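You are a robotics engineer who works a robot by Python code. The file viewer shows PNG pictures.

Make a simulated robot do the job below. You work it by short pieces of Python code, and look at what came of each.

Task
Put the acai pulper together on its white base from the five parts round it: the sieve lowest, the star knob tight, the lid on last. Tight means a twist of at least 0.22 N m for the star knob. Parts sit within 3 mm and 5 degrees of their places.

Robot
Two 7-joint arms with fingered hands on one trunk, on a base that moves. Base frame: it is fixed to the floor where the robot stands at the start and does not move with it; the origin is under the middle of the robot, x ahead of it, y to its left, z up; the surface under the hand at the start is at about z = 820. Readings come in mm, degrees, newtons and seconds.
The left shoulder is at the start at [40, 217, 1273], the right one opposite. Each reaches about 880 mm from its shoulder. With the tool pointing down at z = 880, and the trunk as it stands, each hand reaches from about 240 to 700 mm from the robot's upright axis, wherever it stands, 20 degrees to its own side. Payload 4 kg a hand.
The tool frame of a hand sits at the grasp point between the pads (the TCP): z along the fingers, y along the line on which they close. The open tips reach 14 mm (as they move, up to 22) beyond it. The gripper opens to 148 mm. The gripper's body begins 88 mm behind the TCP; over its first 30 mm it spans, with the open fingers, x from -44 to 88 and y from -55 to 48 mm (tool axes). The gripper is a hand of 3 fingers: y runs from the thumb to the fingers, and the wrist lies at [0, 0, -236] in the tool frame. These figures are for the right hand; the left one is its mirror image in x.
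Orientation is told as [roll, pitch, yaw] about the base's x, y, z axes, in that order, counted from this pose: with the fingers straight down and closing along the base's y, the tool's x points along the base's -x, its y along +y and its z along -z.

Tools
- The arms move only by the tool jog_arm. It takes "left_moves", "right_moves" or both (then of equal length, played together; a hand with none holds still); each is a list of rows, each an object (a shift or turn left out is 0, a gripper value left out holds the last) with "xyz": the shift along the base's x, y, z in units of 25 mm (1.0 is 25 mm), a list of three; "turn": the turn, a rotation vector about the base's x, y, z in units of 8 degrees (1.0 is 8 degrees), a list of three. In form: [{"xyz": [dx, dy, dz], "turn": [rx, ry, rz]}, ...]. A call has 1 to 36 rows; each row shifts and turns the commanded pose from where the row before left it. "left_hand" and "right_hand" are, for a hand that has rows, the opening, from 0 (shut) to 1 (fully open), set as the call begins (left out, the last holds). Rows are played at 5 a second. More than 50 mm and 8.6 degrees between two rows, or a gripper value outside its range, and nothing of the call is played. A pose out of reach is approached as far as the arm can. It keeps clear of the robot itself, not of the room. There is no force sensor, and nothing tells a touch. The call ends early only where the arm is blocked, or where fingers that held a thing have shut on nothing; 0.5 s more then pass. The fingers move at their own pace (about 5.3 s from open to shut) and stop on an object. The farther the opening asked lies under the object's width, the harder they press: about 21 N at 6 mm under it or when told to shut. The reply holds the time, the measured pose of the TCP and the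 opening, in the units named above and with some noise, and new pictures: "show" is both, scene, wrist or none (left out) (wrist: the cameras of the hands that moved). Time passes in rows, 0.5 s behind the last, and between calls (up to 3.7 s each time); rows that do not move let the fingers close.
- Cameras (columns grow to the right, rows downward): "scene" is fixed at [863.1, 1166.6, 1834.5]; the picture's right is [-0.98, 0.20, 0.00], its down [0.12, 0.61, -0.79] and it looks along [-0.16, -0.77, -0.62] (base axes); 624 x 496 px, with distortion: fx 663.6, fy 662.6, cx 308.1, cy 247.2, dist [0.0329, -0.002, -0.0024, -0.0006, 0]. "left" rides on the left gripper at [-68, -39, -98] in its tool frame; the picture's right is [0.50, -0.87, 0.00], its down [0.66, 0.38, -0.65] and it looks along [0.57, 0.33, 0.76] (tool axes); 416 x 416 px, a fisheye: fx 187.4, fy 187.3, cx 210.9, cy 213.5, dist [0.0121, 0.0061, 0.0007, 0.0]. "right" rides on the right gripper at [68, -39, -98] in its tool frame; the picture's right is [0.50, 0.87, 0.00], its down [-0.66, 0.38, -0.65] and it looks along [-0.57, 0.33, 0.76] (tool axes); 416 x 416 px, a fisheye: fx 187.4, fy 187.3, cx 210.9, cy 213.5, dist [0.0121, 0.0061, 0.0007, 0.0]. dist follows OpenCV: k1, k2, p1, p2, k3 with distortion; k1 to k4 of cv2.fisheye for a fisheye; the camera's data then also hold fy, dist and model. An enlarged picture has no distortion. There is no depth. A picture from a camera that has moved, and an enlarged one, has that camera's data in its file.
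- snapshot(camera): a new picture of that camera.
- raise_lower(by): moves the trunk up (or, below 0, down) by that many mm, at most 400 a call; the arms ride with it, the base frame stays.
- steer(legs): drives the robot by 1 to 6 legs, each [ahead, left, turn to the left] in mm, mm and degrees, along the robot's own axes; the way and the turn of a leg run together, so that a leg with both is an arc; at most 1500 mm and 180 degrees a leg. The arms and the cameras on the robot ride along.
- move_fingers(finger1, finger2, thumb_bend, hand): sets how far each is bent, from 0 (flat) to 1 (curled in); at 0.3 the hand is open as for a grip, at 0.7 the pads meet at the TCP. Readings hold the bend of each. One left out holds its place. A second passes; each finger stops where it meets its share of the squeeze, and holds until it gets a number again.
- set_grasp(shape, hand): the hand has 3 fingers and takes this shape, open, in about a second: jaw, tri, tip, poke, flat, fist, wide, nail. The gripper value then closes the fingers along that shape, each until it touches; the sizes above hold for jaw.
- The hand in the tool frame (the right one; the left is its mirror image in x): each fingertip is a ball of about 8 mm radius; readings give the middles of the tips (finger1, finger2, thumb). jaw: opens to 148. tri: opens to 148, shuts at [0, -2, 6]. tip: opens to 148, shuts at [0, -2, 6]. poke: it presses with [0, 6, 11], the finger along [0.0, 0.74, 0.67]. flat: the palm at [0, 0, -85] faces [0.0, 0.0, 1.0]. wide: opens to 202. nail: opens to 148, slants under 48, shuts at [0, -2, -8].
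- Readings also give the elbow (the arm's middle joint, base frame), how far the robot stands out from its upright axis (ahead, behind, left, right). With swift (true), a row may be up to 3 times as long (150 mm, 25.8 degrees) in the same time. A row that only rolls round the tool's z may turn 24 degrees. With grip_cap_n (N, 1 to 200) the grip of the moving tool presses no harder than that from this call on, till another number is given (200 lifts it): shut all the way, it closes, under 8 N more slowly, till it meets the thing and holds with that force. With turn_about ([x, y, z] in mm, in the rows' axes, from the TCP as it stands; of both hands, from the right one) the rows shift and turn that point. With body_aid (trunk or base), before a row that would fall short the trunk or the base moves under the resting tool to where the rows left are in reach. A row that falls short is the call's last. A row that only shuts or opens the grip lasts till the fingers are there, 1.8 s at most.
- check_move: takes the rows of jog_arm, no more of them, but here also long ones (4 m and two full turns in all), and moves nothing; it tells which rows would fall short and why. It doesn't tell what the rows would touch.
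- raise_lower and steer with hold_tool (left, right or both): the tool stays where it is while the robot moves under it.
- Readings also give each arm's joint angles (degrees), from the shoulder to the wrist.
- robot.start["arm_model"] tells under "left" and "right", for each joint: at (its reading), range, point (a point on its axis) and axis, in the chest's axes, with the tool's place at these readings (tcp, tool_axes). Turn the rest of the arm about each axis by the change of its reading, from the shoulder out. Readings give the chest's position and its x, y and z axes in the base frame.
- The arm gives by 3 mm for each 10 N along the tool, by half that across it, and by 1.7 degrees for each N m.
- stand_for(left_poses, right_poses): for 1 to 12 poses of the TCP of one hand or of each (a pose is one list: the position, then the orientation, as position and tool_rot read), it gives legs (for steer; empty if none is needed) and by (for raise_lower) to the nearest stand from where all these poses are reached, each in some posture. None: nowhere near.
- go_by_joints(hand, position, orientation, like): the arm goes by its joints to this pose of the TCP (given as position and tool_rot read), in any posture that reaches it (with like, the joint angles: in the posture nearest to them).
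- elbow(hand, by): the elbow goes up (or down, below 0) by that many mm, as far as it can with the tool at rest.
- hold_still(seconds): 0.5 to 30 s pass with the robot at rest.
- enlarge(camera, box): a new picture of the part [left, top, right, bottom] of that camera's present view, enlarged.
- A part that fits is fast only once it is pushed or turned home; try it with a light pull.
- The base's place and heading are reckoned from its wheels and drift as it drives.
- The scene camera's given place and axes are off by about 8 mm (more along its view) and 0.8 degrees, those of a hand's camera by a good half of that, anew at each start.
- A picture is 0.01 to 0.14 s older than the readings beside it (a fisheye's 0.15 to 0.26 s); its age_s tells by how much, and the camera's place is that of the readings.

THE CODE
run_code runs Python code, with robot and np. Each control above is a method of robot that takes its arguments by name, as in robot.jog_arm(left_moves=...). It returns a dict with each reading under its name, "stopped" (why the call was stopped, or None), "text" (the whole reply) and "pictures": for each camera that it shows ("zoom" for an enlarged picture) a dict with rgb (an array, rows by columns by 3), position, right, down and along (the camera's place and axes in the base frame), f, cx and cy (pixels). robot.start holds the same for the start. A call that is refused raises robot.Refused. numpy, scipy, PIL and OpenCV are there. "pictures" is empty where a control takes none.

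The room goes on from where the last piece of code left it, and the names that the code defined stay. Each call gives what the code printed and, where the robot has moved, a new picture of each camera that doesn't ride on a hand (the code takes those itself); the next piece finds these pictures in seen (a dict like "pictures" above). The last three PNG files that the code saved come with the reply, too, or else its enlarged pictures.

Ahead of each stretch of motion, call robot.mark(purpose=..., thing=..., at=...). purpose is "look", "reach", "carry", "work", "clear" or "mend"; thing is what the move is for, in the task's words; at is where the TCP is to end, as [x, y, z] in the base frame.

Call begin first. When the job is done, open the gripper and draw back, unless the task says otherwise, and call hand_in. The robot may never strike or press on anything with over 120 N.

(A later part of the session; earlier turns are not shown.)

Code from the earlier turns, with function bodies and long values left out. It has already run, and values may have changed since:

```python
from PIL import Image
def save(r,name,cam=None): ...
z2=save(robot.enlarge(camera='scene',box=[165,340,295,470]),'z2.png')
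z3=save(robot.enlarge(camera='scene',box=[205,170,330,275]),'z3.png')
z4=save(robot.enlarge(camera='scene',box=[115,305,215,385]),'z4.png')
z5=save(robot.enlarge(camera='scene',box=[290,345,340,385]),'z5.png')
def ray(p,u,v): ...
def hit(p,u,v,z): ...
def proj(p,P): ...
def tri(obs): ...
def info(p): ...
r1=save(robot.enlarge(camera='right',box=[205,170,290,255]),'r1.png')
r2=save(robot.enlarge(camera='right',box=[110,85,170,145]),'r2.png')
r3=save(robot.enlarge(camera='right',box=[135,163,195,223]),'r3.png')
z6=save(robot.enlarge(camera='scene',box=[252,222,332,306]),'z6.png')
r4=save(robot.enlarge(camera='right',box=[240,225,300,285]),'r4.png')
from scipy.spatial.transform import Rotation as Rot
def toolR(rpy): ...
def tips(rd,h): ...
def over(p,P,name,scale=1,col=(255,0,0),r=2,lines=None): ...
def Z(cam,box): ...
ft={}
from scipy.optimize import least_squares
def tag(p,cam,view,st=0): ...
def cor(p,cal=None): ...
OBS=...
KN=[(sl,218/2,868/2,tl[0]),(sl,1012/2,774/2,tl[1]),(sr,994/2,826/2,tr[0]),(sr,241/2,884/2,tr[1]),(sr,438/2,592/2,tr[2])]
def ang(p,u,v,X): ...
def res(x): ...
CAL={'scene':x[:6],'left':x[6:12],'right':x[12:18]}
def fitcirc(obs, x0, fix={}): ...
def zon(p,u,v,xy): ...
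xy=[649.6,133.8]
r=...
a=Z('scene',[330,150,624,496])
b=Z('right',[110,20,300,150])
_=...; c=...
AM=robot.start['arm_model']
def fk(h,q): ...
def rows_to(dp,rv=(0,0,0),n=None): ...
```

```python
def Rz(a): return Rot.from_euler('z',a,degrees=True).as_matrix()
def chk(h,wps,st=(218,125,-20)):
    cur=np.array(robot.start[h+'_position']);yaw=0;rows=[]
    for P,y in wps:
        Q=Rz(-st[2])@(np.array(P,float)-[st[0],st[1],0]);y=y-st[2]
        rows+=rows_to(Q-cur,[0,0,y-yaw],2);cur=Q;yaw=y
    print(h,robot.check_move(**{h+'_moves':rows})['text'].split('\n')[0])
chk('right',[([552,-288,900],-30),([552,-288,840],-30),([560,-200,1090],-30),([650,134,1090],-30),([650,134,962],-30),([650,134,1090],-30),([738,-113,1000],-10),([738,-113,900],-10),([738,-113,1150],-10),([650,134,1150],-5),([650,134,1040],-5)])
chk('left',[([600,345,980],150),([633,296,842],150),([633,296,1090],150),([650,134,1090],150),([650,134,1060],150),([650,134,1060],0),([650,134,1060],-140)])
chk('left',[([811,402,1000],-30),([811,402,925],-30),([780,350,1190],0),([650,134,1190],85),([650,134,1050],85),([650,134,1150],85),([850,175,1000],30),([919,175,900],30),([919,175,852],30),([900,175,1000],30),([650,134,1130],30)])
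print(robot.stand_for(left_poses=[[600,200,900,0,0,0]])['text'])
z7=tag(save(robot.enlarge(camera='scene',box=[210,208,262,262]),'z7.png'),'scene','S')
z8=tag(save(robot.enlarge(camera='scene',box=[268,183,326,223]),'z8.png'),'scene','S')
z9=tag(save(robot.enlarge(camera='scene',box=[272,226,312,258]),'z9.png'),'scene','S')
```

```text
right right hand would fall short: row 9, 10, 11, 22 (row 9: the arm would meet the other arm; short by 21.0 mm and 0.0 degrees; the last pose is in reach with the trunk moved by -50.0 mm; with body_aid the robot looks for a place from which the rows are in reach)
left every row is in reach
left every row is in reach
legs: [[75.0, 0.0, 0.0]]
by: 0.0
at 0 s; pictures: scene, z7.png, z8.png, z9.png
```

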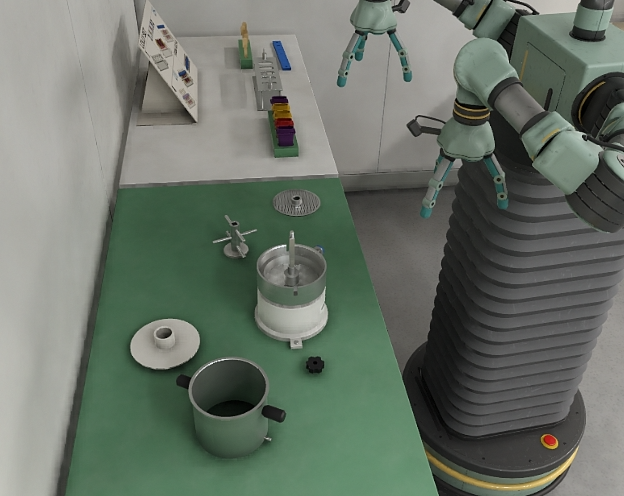

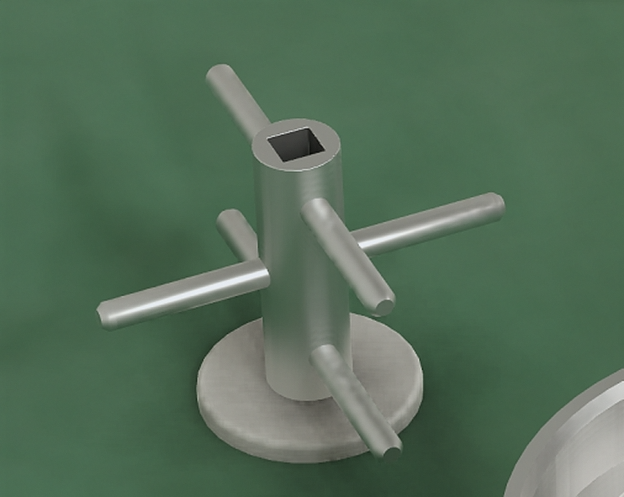

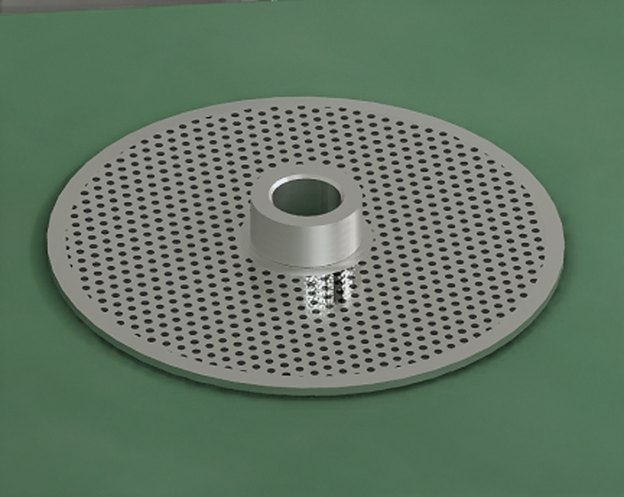

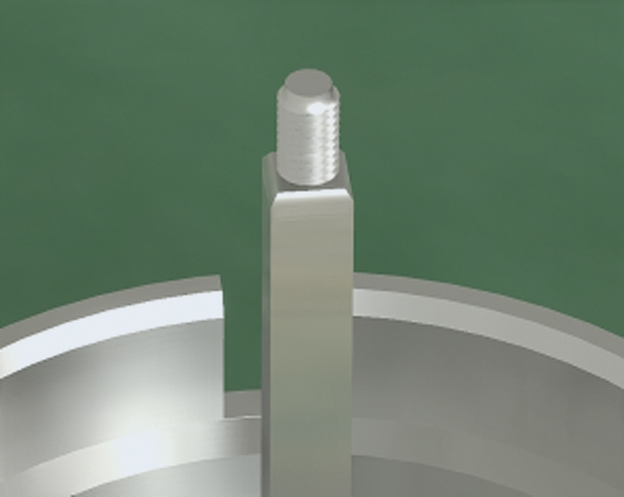

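```python
def az(v): return np.degrees(np.arctan2(v[1],v[0]))
c=[hit(cor(z7),*uv,904.2) for uv in [(267,139),(309,127),(326,151),(283,163)]]
print('hole',[(round(az(c[(i+1)%4]-c[i]),1),round(np.linalg.norm(c[(i+1)%4]-c[i]),1)) for i in range(4)],np.mean(c,0))
c=[hit(cor(r3),*uv,904.2) for uv in [(198.5,254),(222.5,258),(220.5,277),(196,272)]]
print('hole',[(round(az(c[(i+1)%4]-c[i]),1),round(np.linalg.norm(c[(i+1)%4]-c[i]),1)) for i in range(4)],np.mean(c,0))
T=lambda *o: tri([(cor(p),u,v) for p,u,v in o])
A1=T((z7,385,307),(r3,328,273));A2=T((z7,217,73),(r3,97,226));print(A1,A2,az(A1[0]-A2[0]),np.linalg.norm(A1[0]-A2[0]))
A1=T((z7,392,453),(r3,339,219));A2=T((z7,227,217),(r3,122,173));print(A1,A2,az(A1[0]-A2[0]))
A1=T((z7,502,204),(r3,234,127));A2=T((z7,100,318),(r3,214,305));print(A1,A2,az(A1[0]-A2[0]))
n1=hit(cor(z6),331.5,388.5,965.4);print('notch near',n1,az(n1-[649.7,133.8,0]),np.linalg.norm(hit(cor(z6),320,389,965.4)-hit(cor(z6),343,388,965.4)))
print('notch bottom',zon(z6,332,436,n1[:2]))
for n,uv in dict(top=(308,82),topL=(284,82),studL=(277,130),studR=(340,130),sqtop=(308,170),sqL=(262,250),sqR=(353,250),sqc=(271,250)).items(): print(n,zon(z9,*uv,[649.6,133.8]))
sx=[552.4,-288.6]
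for n,uv in dict(hubtop=(306,195),discc=(306,240)).items(): print(n,zon(z8,*uv,sx))
dirc=np.array([863-552,1166+288.]);dirc/=np.linalg.norm(dirc)
print('hub foot',zon(z8,306,268,sx+dirc*14),'hub top edge',zon(z8,306,226,sx+dirc*14),'disc top',zon(z8,306,389,sx+dirc*64.5),'disc bottom',zon(z8,306,398,sx+dirc*64.5))
p1=T((z2,468,381),(r4,273,114));p2=hit(cor(r4),71,166,831.5);print('pins',p1,p2,az(p1[0]-p2),np.linalg.norm(p1[0]-p2))
```

```text
hole [(np.float64(-163.8), np.float64(11.7)), (np.float64(104.6), np.float64(11.6)), (np.float64(15.5), np.float64(11.9)), (np.float64(-76.2), np.float64(11.5))] [ 738.25 -112.86  904.2 ]
hole [(np.float64(107.9), np.float64(11.4)), (np.float64(16.1), np.float64(11.8)), (np.float64(-75.0), np.float64(11.8)), (np.float64(-166.1), np.float64(11.3))] [ 738.39 -112.76  904.2 ]
(array([723.58, -58.25, 891.03]), [0.23150350532492106, 0.2315035053246219]) (array([ 753.22, -167.04,  891.19]), [0.31498762268206676, 0.314987622682292]) 105.23718124524575 112.74671484518872
(array([723.46, -58.23, 843.67]), [0.16237454348884808, 0.16237454348860686]) (array([ 753.09, -166.99,  843.64]), [0.33047536552187795, 0.33047536552196966]) 105.23568946141407
(array([ 683.76, -128.03,  867.09]), [0.3777604288173431, 0.37776042881724264]) (array([792.49, -97.81, 867.05]), [0.047003912557133994, 0.04700391255736244]) -164.47238302849127
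notch near [656.08 204.82 965.4 ] 84.86802778124354 7.668381599963394
notch bottom (np.float64(944.120257533789), np.float64(0.4048689075737698))
top (np.float64(1050.9257854683997), np.float64(0.3086253233054459))
topL (np.float64(1050.8938272887276), np.float64(3.3532897623440934))
studL (np.float64(1043.2640582440533), np.float64(4.195914157209144))
studR (np.float64(1043.3662520490284), np.float64(3.8254225590666255))
sqtop (np.float64(1036.9082208960808), np.float64(0.19919616679802846))
sqL (np.float64(1023.954100858148), np.float64(6.008003006258651))
sqR (np.float64(1024.100508761951), np.float64(5.6835051409289274))
sqc (np.float64(1023.959608109089), np.float64(4.851883313744214))
hubtop (np.float64(839.028150494368), np.float64(0.308457397007778))
discc (np.float64(825.5243530191168), np.float64(0.4728071444377676))
hub foot (np.float64(826.6512881730829), np.float64(0.6044661521289285)) hub top edge (np.float64(839.212485214195), np.float64(0.45158823068009746)) disc top (np.float64(825.7115863395474), np.float64(1.14029148425273)) disc bottom (np.float64(823.0314290532807), np.float64(1.1729109734005756))
pins (array([747.72, 448.38, 831.74]), [0.09763950772433554, 0.09763950772417822]) [873.5  356.57 831.5 ] 143.87110250519956 155.7203585108958
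at 0 s; pictures: none, as the robot has not moved
```

```python
robot.mark(purpose='reach',thing='sieve',at=[552,-288,841])
rd=robot.steer(legs=[[194,162,-20]])
print(rd['text'])
```

```text
time: 2.7
left_position: [650.5, 227.6, 1181.7]
left_tool_rot: [-0.1, 0.1, -20.1]
left_opening: 147.9
left_shape: jaw
left_bend: [0.3, 0.3, 0.3]
left_fingertips: [[-70.9, 40.7, 5.7], [71.4, 40.5, 5.5], [1.0, -82.1, 6.4]]
left_joint angles: [102.6, 54.2, -75.2, 123.8, -119.5, 134.6, -66.5]
left_elbow: [636.1, 495.9, 1333.7]
right_position: [581.5, -135.2, 1264.6]
right_tool_rot: [0.0, 0.0, -20.2]
right_opening: 147.9
right_shape: jaw
right_bend: [0.3, 0.3, 0.3]
right_fingertips: [[71.3, 40.8, 6.6], [-70.5, 41.1, 5.7], [0.8, -82.0, 5.9]]
right_joint angles: [117.3, 29.0, -85.5, 99.8, -109.1, 128.7, 118.7]
right_elbow: [400.0, -338.9, 1428.1]
trunk travel left (down, up): [-442.0, 63.0]
robot x, y, heading: [215.0, 123.7, -20.3]
stands out: [519.0, 276.0, 566.0, 431.0]
chest position: [215.3, 121.5, 1272.0]
chest axes: [[0.9387, -0.3447, -0.0034], [0.3447, 0.9387, -0.0003], [0.0033, -0.0009, 1.0]]
at 3 s; pictures: scene
```

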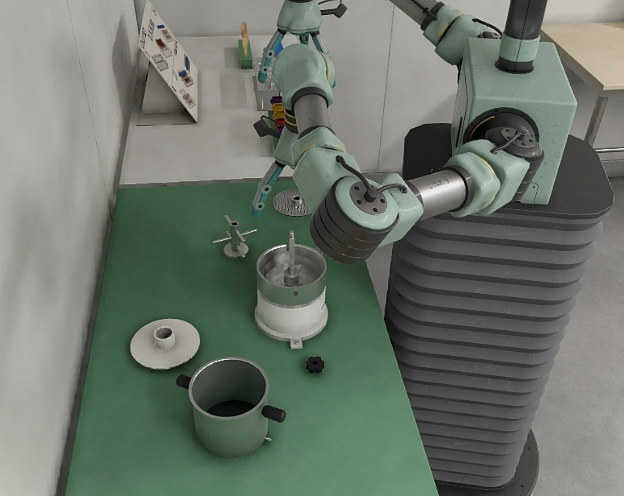

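```python
VIEW=[1]
def snap(cam): 
    p=robot.snapshot(camera=cam)['pictures'][cam]; return tag(p,cam,'S' if cam=='scene' else cam[0].upper()+str(VIEW[0]),1)
def ZP(cam,P,size,name=None,full=None):
    f=full or snap(cam);c=cor(f)
    u,v=proj(c,P)[0];d=np.linalg.norm(np.array(P)-c['position']);h=max(size/2/d*f['f'],8)
    W,H=(624,496) if cam=='scene' else (416,416)
    hx=h*W/H
    box=[max(0,u-hx),max(0,v-h),min(W,u+hx),min(H,v+h)]
    p=tag(Z(cam,box),cam,f['view'],1)
    if name: Image.fromarray(p['rgb']).save(name)
    return p
def show(ps,name,scale=1):
    H=max(p['rgb'].shape[0] for p in ps)
    im=np.hstack([np.pad(p['rgb'],((0,H-p['rgb'].shape[0]),(0,0),(0,0))) for p in ps])
    im=Image.fromarray(im)
    if scale!=1: im=im.resize((int(im.width*scale),int(im.height*scale)),Image.BICUBIC)
    im.save(name)
L1=snap('left');R1=snap('right');print(info(L1));print(info(snap('left')))
show([L1,R1],'a.png',2)
```

```text
{'position': [701.3, 167.9, 1278.5], 'right': [-0.7668, -0.6418, -0.0005], 'down': [-0.4863, 0.5805, 0.6531], 'along': [-0.4189, 0.5012, -0.7573], 'f': 187.4, 'cx': 210.9, 'cy': 213.5, 'fy': 187.3, 'dist': [0.0121, 0.0061, 0.0007, 0.0], 'model': 'fisheye', 'age_s': 0.171, 'cam': 'left', 'view': 'L1', 'st': 1}
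{'position': [701.3, 167.9, 1278.5], 'right': [-0.7668, -0.6418, -0.0005], 'down': [-0.4863, 0.5805, 0.6531], 'along': [-0.4189, 0.5012, -0.7573], 'f': 187.4, 'cx': 210.9, 'cy': 213.5, 'fy': 187.3, 'dist': [0.0121, 0.0061, 0.0007, 0.0], 'model': 'fisheye', 'age_s': 0.171, 'cam': 'left', 'view': 'L1', 'st': 1}
at 3 s; pictures: a.png
```

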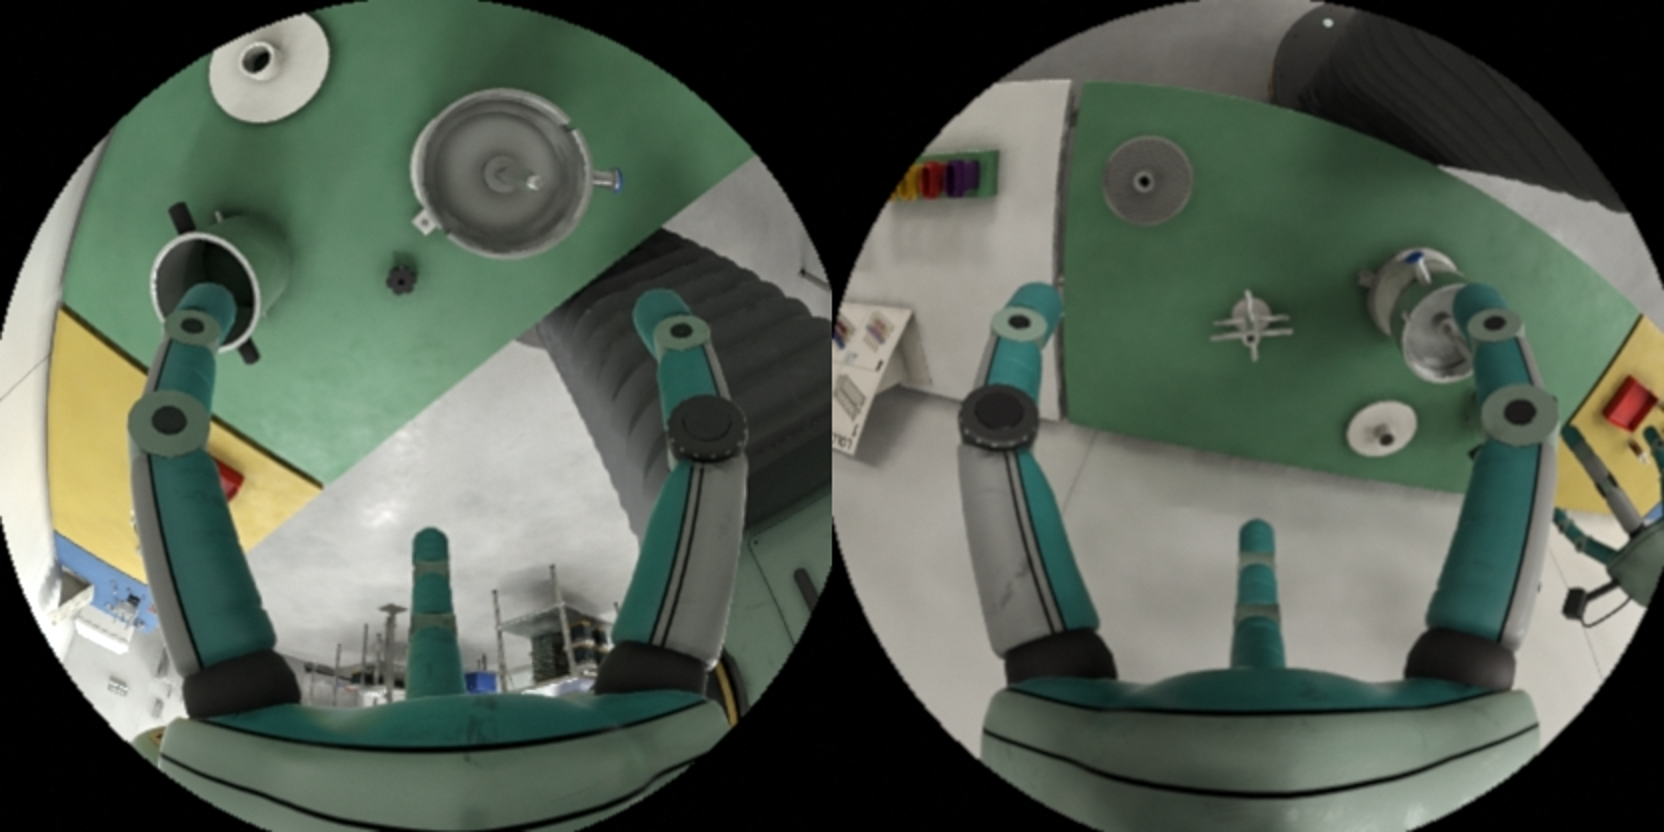

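```python
L1b=ZP('left',[650,134,965],170,full=L1);L1s=ZP('left',[650,134,1030],50,full=L1);L1k=ZP('left',[640,270,843],140,full=L1)
L1d=ZP('left',[811,402,900],240,full=L1);L1l=ZP('left',[919,175,850],110,full=L1)
R1s=ZP('right',[552,-288,830],150,full=R1);R1b=ZP('right',[738,-113,880],140,full=R1);R1l=ZP('right',[919,175,850],170,full=R1);R1p=ZP('right',[650,134,950],220,full=R1)
show([L1b,L1s,L1k],'a.png',1.5);show([L1d,L1l,R1p],'b.png',1.5);show([R1s,R1b,R1l],'c.png',1.5)
```

```text
at 3 s; pictures: a.png, b.png, c.png
```

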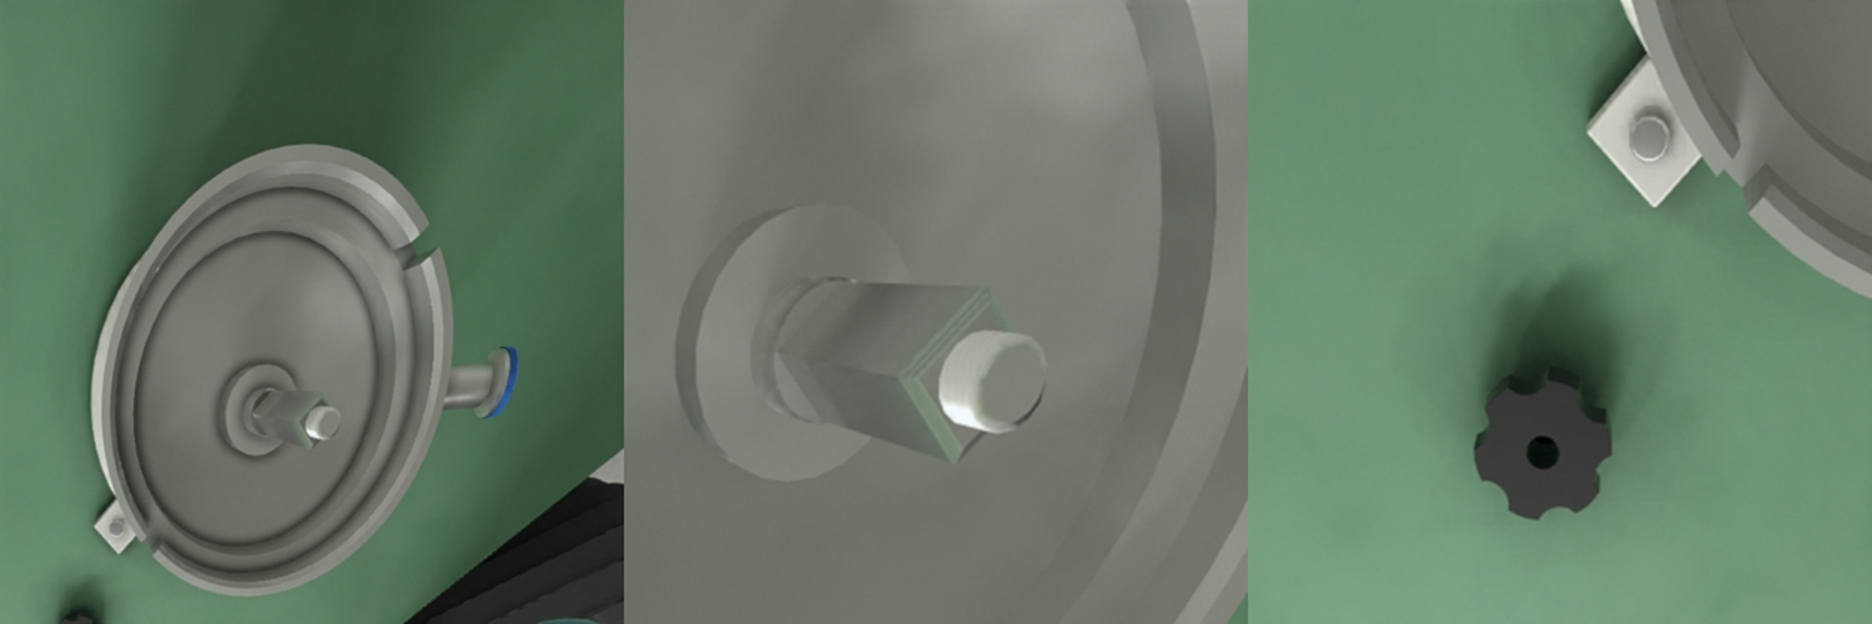

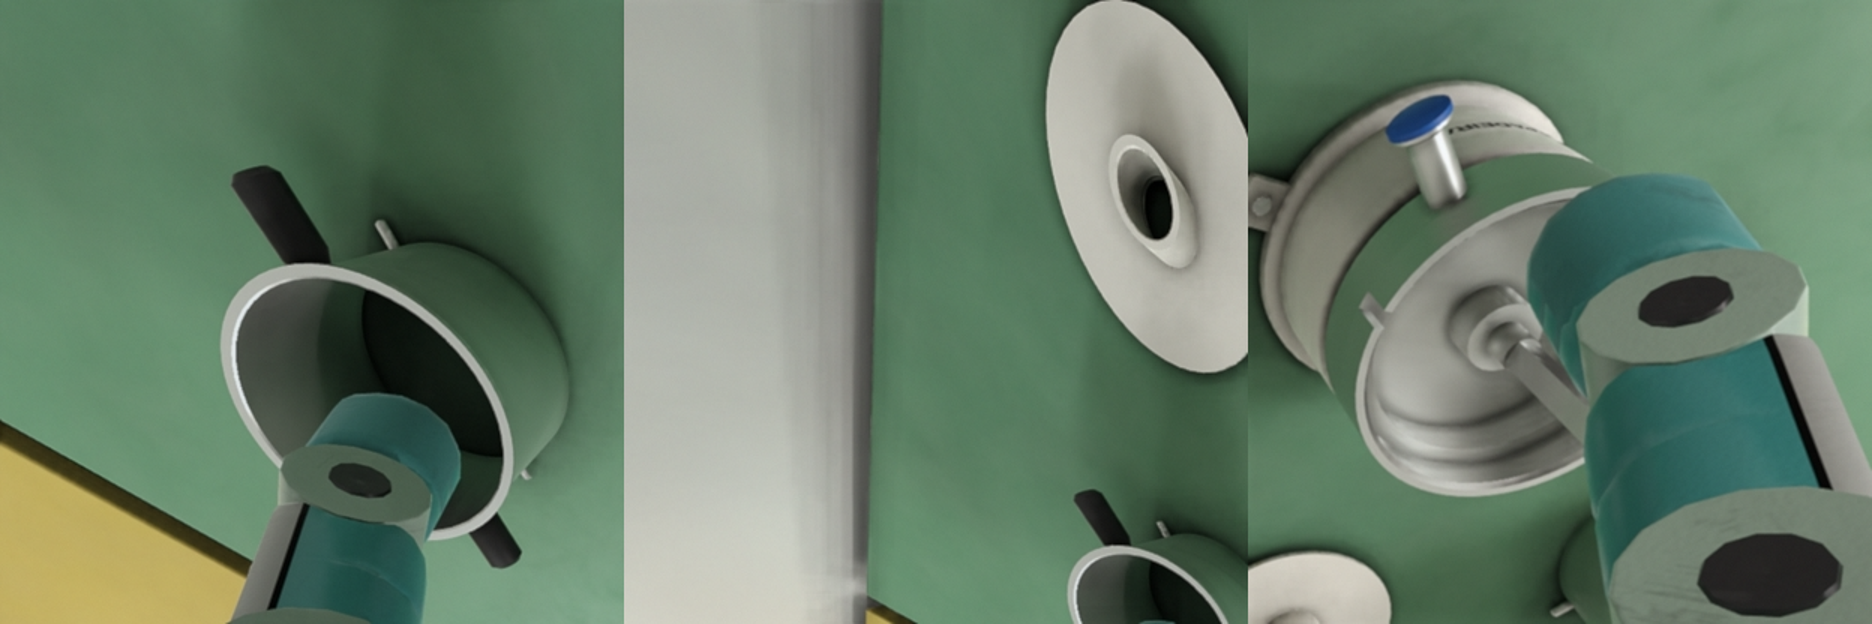

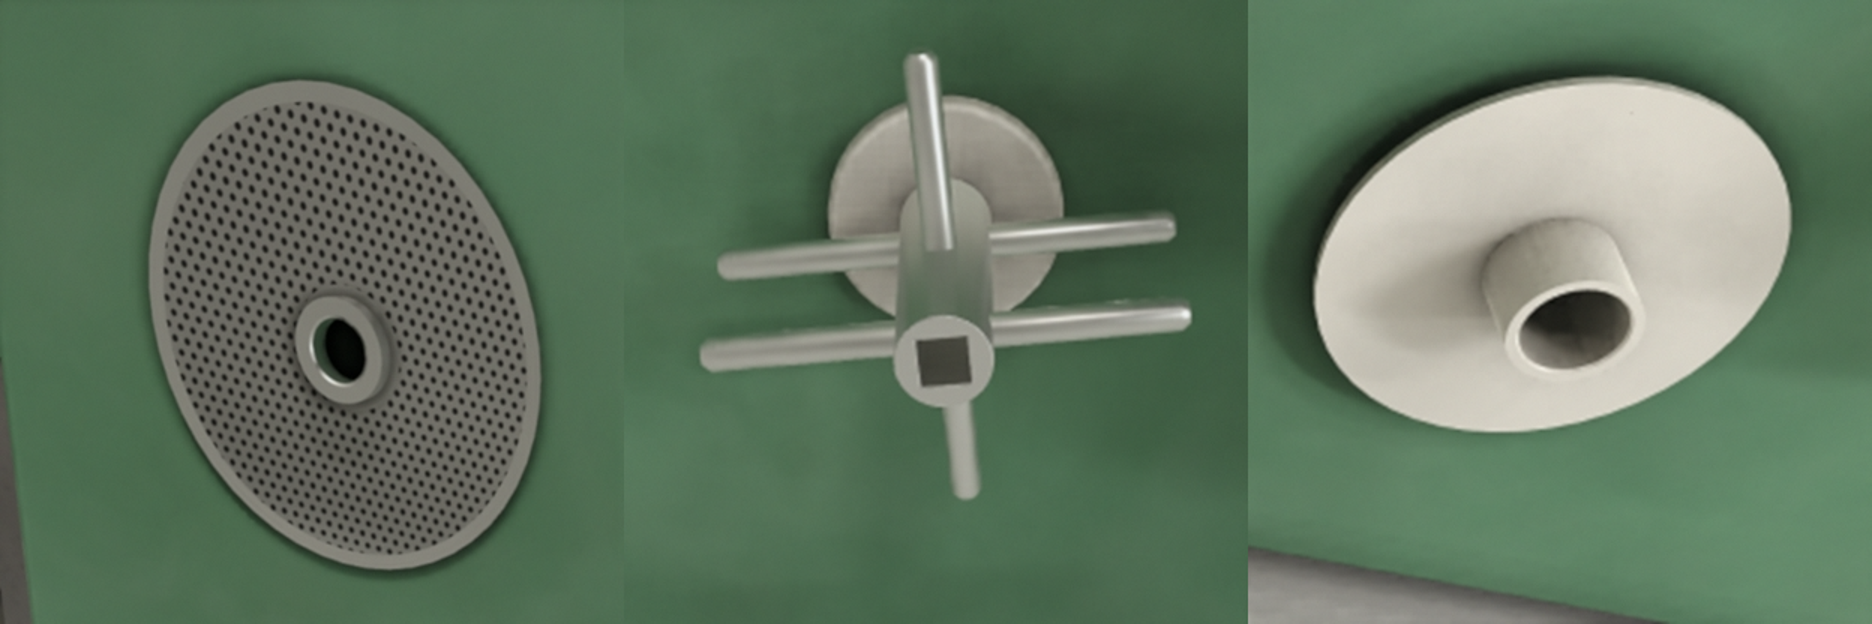

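```python
def px(p,x,y,s=1.5,x0=None):
    u=(x+0.5)/s-0.5;v=(y+0.5)/s-0.5
    u=u%416 if x0 is None else u-x0
    return (p,u,v)
OBS['shaft']=[(z9,308,82),(r1,218,370),(r4,71,139),px(L1s,1012,380)]
OBS['sieve']=[(z8,306,195),(r2,224,254),px(R1s,338,350)]
OBS['beater']=[(z7,296.5,145),(r3,209.3,265),px(R1b,944,361)]
OBS['knob']+=[px(L1k,1543,453)]
OBS['bolt']+=[px(L1k,1648,138)]
OBS['lid']+=[px(L1l,1145,194),px(R1l,1574,329)]
OBS['pin']+=[px(L1d,529,477)]
OBS['pin2']=[(r4,71,166),px(L1d,379,221),px(R1p,1551,613)]
OBS['handle']+=[px(L1d,510,562)]
OBS['a1']=[(z7,385,307),(r3,328,273),px(R1b,1190,314)]
OBS['a2']=[(z7,216,72),(r3,96,226),px(R1b,700,356)]
OBS['a3']=[(z7,392,453),(r3,339,219),px(R1b,1175,226)]
OBS['a4']=[(z7,503,204),(r3,234,128),px(R1b,921,58)]
OBS['bolt2']=[(r1,76,90),px(R1p,1262,206)]
OBS['boss']=[(z6,309,300),(r1,191,245),px(L1s,803,342)]
VC={}
def cor(p,cal=None,vc=None):
    cal=cal or CAL; vc=VC if vc is None else vc
    c=cal[p['cam']]
    M=np.stack([p['right'],p['down'],p['along']],1)
    U,_,Vt=np.linalg.svd(M);M=U@Vt
    pos=p['position']+M@c[:3];M=M@Rot.from_rotvec(np.radians(c[3:])).as_matrix()
    w=vc.get(p.get('view'))
    if w is not None: pos=pos+w[:3];M=Rot.from_rotvec(np.radians(w[3:])).as_matrix()@M
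    if p['cam']!='scene' and p.get('st',0)==0 and 'drift' in cal:
        d=cal['drift'];pos=Rz(d[2])@pos+[d[0],d[1],0];M=Rz(d[2])@M
    q=dict(p);q['position']=pos;q['right'],q['down'],q['along']=M.T
    return q
def camdir(p,u,v):
    q=dict(p);q['right'],q['down'],q['along']=np.eye(3);return ray(q,u,v)[1]
PT={}
def BA(verbose=True):
    global CAL,VC
    names=list(OBS);views=sorted({p['view'] for n in names for p,u,v in OBS[n] if p['cam']!='scene'})
    rep={p['view']:p for n in names for p,u,v in OBS[n]}
    ob=[(i,p['view'],camdir(p,u,v),p['f']) for i,n in enumerate(names) for p,u,v in OBS[n]]
    kn=[(camdir(p,u,v),X) for p,u,v,X in KN]
    nv=len(views);o=21+6*nv
    def un(x): return {'scene':x[:6],'left':x[6:12],'right':x[12:18],'drift':x[18:21]},{v:x[21+6*i:27+6*i] for i,v in enumerate(views)}
    def res(x,raw=False):
        cal,vc=un(x)
        C={}
        for v,p in rep.items():
            q=cor(p,cal,vc);C[v]=(q['position'],np.stack([q['right'],q['down'],q['along']],1))
        r=[x[:6]/[6,6,12,.8,.8,.8],x[6:12]/[2,2,3,.4,.4,.4],x[12:18]/[2,2,3,.4,.4,.4],x[18:21]/[4,4,.4]]
        r+=[w/[.4,.4,.4,.08,.08,.08] for w in vc.values()]
        out=[]
        for i,v,d,f in ob:
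            pos,M=C[v];e=x[o+3*i:o+3*i+3]-pos;n=np.linalg.norm(e)
            c=np.cross(M@d,e);r.append(c/np.hypot(n/f*0.8,0.15));out.append((names[i],v,round(np.linalg.norm(c),2)))
        pos,M=C['S'];dd=cal['drift']
        for d,X in kn: r.append(np.cross(M@d,Rz(dd[2])@X+[dd[0],dd[1],0]-pos)/1.5)
        return out if raw else np.concatenate(r)
    x0=np.concatenate([CAL['scene'],CAL['left'],CAL['right'],np.zeros(3+6*nv)]+[tri([(cor(p),u,v) for p,u,v in OBS[n]])[0] for n in names])
    s=least_squares(res,x0);CAL,VC=un(s.x);sd=np.sqrt(np.diag(np.linalg.inv(s.jac.T@s.jac)))
    for i,n in enumerate(names): PT[n]=s.x[o+3*i:o+3*i+3]
    if verbose:
        print('cost',s.cost,len(ob));print(CAL,'\nsd',sd[:21]);print(VC)
        for i,n in enumerate(names): print(n,PT[n],sd[o+3*i:o+3*i+3])
        print([t for t in res(s.x,True) if t[2]>0.6])
BA()
```

```text
cost 19.87549462693679 49
{'scene': array([ 9.58, -1.37, 10.86,  0.2 ,  1.18, -0.61]), 'left': array([-1.83, -0.74,  0.13,  0.09, -0.24, -0.25]), 'right': array([-0.12, -0.4 , -0.17, -0.18, -0.05,  0.02]), 'drift': array([-2.78, -1.29,  0.1 ])} 
sd [3.8  3.92 5.15 0.18 0.16 0.16 1.51 1.4  1.53 0.18 0.22 0.2  1.4  1.57
 1.51 0.19 0.17 0.17 1.31 1.67 0.11]
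{'L0': array([ 0.05, -0.02,  0.04, -0.01, -0.03,  0.01]), 'L1': array([ 0.03,  0.06, -0.06,  0.02,  0.01, -0.01]), 'R0': array([-0.07,  0.02,  0.13,  0.02,  0.01,  0.04]), 'R1': array([ 0.05, -0.05, -0.14, -0.02, -0.01, -0.04])}
shaft [ 646.78  134.17 1052.36] [1.52 1.44 1.47]
sieve [ 550.5  -286.59  842.41] [2.12 2.44 2.83]
beater [ 735.48 -111.37  906.96] [1.78 1.81 2.15]
knob [630.59 296.94 846.46] [1.94 1.95 2.24]
lid [915.3  176.84 866.24] [2.17 1.97 2.45]
pin [744.38 448.56 834.84] [2.23 2.28 2.6 ]
handle [723.51 462.15 910.91] [2.11 2.19 2.34]
bolt [654.7  225.59 836.7 ] [1.93 1.92 2.39]
pin2 [872.69 359.92 832.48] [2.79 2.75 3.53]
a1 [720.83 -56.77 893.84] [1.77 1.73 2.12]
a2 [ 750.64 -166.1   893.85] [1.85 1.97 2.3 ]
a3 [720.8  -56.7  846.77] [1.86 1.81 2.32]
a4 [ 681.41 -125.78  870.65] [1.83 1.85 2.29]
bolt2 [638.1   43.8  839.51] [2.52 2.28 4.65]
boss [647.05 134.89 946.37] [1.68 1.63 1.83]
[('knob', 'R0', np.float64(0.72)), ('knob', 'L0', np.float64(1.41)), ('lid', 'R0', np.float64(0.71)), ('pin', 'L1', np.float64(1.18)), ('handle', 'R0', np.float64(0.81)), ('handle', 'L0', np.float64(1.77)), ('handle', 'L1', np.float64(0.74)), ('bolt', 'L0', np.float64(1.2))]
at 3 s; pictures: none, as the robot has not moved
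```

```python
kc=hit(cor(z5),313,219,PT['knob'][2])
cs=[(275,139),(338,138),(385,155),(424,197),(427,238),(395,283),(353,303),(286,305),(238,287),(199,243),(199,203),(230,159)]
aa=np.array([az(hit(cor(z5),*uv,kc[2])-kc) for uv in cs]);print(aa,(aa[0::2]+aa[1::2])/2%60)
def pose(h,r=None):
    r=r or rd;return np.array(r[h+'_position']),toolR(r[h+'_tool_rot'])
def path(h,wps,yaw=None,n=None,v=32,dyaw=None,tilt=(0,0),tw=(0,1),blend=30,level=True):
    p0,M0=pose(h);P=[p0]+[np.array(w,float) for w in wps]
    pts=[P[0]]
    for i in range(1,len(P)-1):
        a,b=P[i-1]-P[i],P[i+1]-P[i];la,lb=np.linalg.norm(a),np.linalg.norm(b)
        A=P[i]+a/la*min(blend,la/2);B=P[i]+b/lb*min(blend,lb/2)
        for t in np.linspace(0,1,12): pts.append((1-t)**2*A+2*t*(1-t)*P[i]+t*t*B)
    pts.append(P[-1]);pts=np.array(pts)
    s=np.r_[0,np.cumsum(np.linalg.norm(np.diff(pts,axis=0),axis=1))]
    r0=np.array(rd[h+'_tool_rot'],float)
    if dyaw is None: dyaw=0 if yaw is None else (yaw-r0[2]+180)%360-180
    if n is None: n=int(max(2,np.ceil(s[-1]/v*1.25),np.ceil(abs(dyaw)/8.3*1.25/(tw[1]-tw[0]))))
    t=(np.arange(n)+.5)/n;w=np.minimum(1,np.minimum(t,1-t)/.2);f=np.r_[0,np.cumsum(w)]/w.sum()
    X=np.stack([np.interp(f*s[-1],s,pts[:,k]) for k in range(3)],1)
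    g=np.clip((f-tw[0])/(tw[1]-tw[0]),0,1)
    d=np.array([tilt[0]-r0[0],tilt[1]-r0[1],dyaw]) if level else np.array([0,0,dyaw])
    Rs=[Rot.from_euler('xyz',r0+d*k,degrees=True) for k in g]
    return [{'xyz':((X[i+1]-X[i])/25).tolist(),'turn':(np.degrees((Rs[i+1]*Rs[i].inv()).as_rotvec())/8).tolist()} for i in range(n)]
def rep(*hs):
    print('t',rd['time'],'stopped',rd['stopped'],'trunk',rd['trunk travel left (down, up)'])
    for h in hs: print(h,rd[h+'_position'],rd[h+'_tool_rot'],'open',rd[h+'_opening'],rd[h+'_bend'],rd[h+'_fingertips'],'q',rd[h+'_joint angles'],'elb',rd[h+'_elbow'])
    ex=[l for l in rd['text'].split('\n') if not l.startswith(('time','left_','right_','trunk travel','robot x','stands out','chest'))]
    if ex: print(ex)
def go(**k):
    global rd
    rd=robot.jog_arm(**k);VIEW[0]+=1;rep(*[h for h in('left','right') if h+'_moves' in k])
lm=path('left',[[590,345,1110],[585,345,975]],dyaw=165,blend=70)
rm=path('right',[[550.5,-286.6,1020],[550.5,-286.6,895]],yaw=-30,n=len(lm),blend=100)
print(len(lm),robot.check_move(left_moves=lm,right_moves=rm)['text'])
```

```text
[ -82.79 -115.64 -142.25 -176.44  156.37  122.08   97.25   64.14   38.29
    4.42  -21.69  -55.66] [20.78 20.65 19.23 20.7  21.36 21.33]
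25 left hand would fall short: row 18 (row 18: joint 4 at its end (1 is at the shoulder); short by 10.0 mm and 6.0 degrees; another posture of the arm reaches the last pose; with body_aid the robot looks for a place from which the rows are in reach)
left fingertips at the last pose, as now bent (base frame): [[503.0, 353.0, 970.0], [619.0, 271.0, 970.0], [632.0, 412.0, 970.0]]
right fingertips at the last pose, as now bent (base frame): [[509.0, -217.0, 890.0], [632.0, -288.0, 890.0], [509.0, -359.0, 890.0]]
at 3 s; pictures: scene
```

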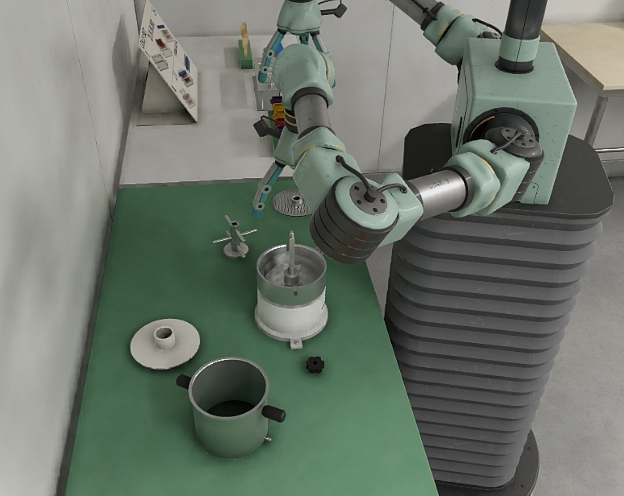

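```python
lm=path('left',[[612,395,1075]],dyaw=180)
rm=path('right',[[550.5,-286.6,1020],[550.5,-286.6,890]],yaw=-30,n=len(lm),blend=100)
t=robot.check_move(left_moves=lm,right_moves=rm)['text'];print(len(lm),t)
if 'short' not in t:
    robot.mark(purpose='reach',thing='sieve',at=[550,-287,843])
    go(left_moves=lm,right_moves=rm,right_hand=0.36)
    R2=snap('right');L2=snap('left');show([L2,R2],'a.png',2)
```

```text
28 every row is in reach
left fingertips at the last pose, as now bent (base frame): [[531.0, 382.0, 1069.0], [664.0, 333.0, 1069.0], [640.0, 473.0, 1069.0]]
right fingertips at the last pose, as now bent (base frame): [[509.0, -217.0, 885.0], [632.0, -288.0, 884.0], [509.0, -359.0, 884.0]]
t 9.7 stopped None trunk [-442.0, 63.0]
left [612.6, 395.2, 1074.7] [0.3, -0.2, 159.7] open 147.9 [0.3, 0.3, 0.3] [[-70.9, 40.7, 5.7], [71.4, 40.5, 5.5], [1.0, -82.1, 6.4]] q [60.9, 89.2, -51.0, 137.5, -123.4, 119.4, 97.9] elb [478.2, 646.1, 1279.9]
right [551.2, -288.0, 889.5] [0.0, 0.1, -29.7] open 53.1 [0.56, 0.56, 0.56] [[30.3, 16.7, 5.9], [-29.5, 16.4, 6.1], [-0.6, -33.8, 6.1]] q [74.5, 50.2, -95.3, 105.3, -131.4, 90.9, 130.0] elb [315.5, -424.5, 1199.7]
["left joints allow a turn about the tool's z of: [270.0, -70.0]", "right joints allow a turn about the tool's z of: [70.0, -320.0]"]
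at 10 s; pictures: scene, a.png
```

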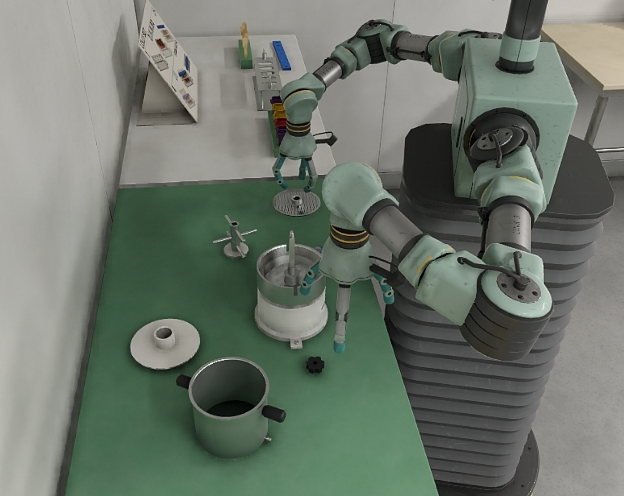

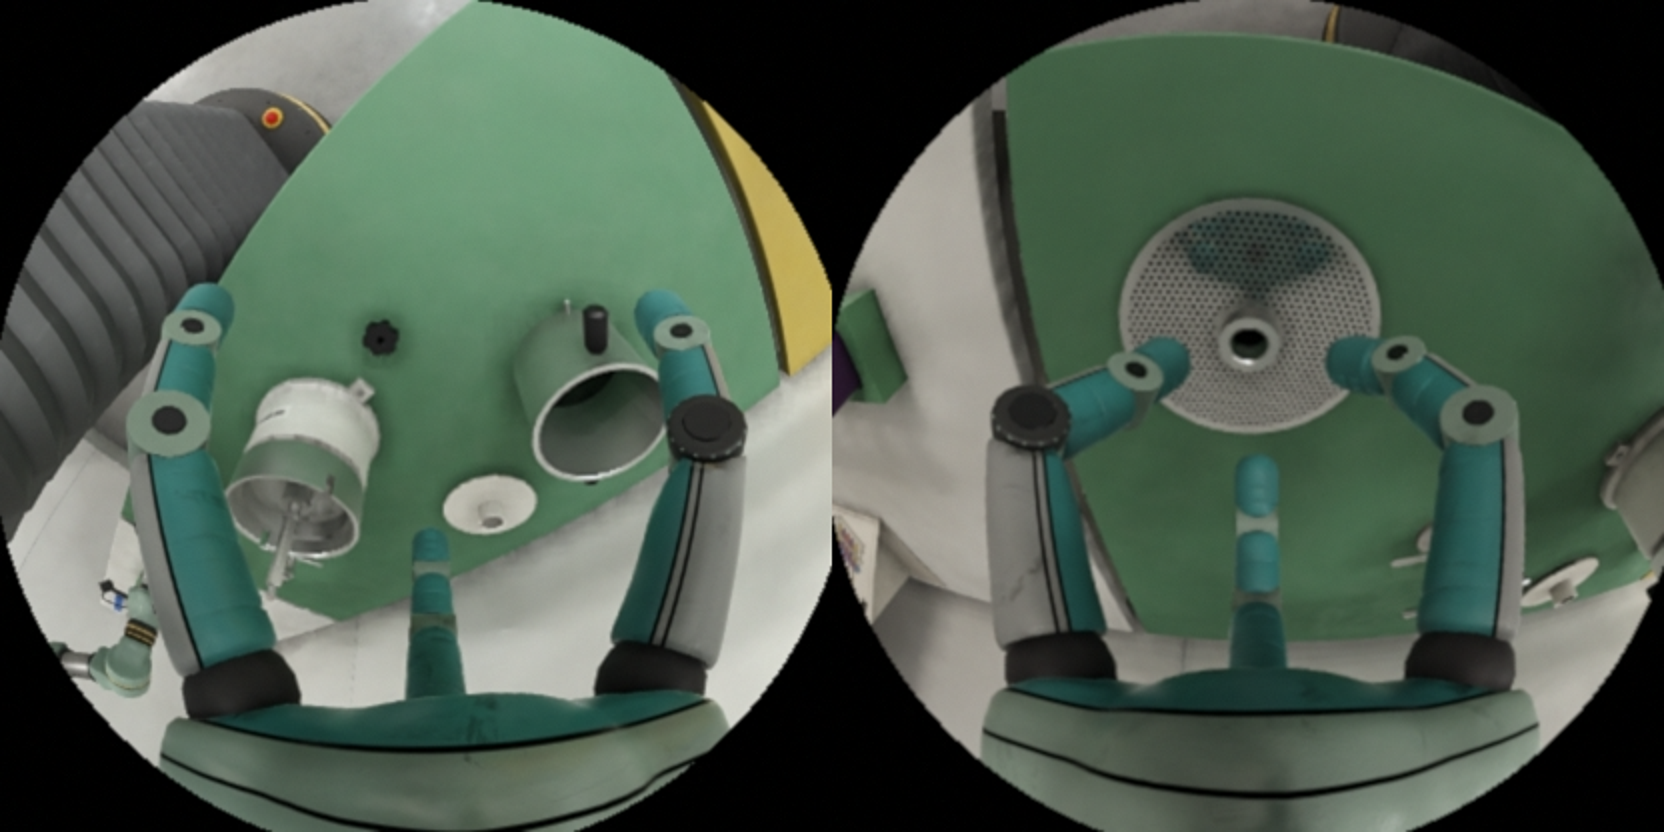

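```python
rd2=rd
R2s=ZP('right',PT['sieve'],55,full=R2);R2l=ZP('right',[850,150,850],170,full=R2)
L2s=ZP('left',[647,134,1000],130,full=L2);L2k=ZP('left',[640,270,843],130,full=L2);L2d=ZP('left',[735,455,870],130,full=L2);L2l=ZP('left',PT['lid'],170,full=L2)
S2=ZP('scene',[551,-288,875],130)
show([R2s,R2l,L2s],'a.png',1.5);show([L2k,L2d,L2l],'b.png',1.5);over(cor(S2),tips(rd,'right'),'c.png',2)
```

```text
at 10 s; pictures: a.png, b.png, c.png
```

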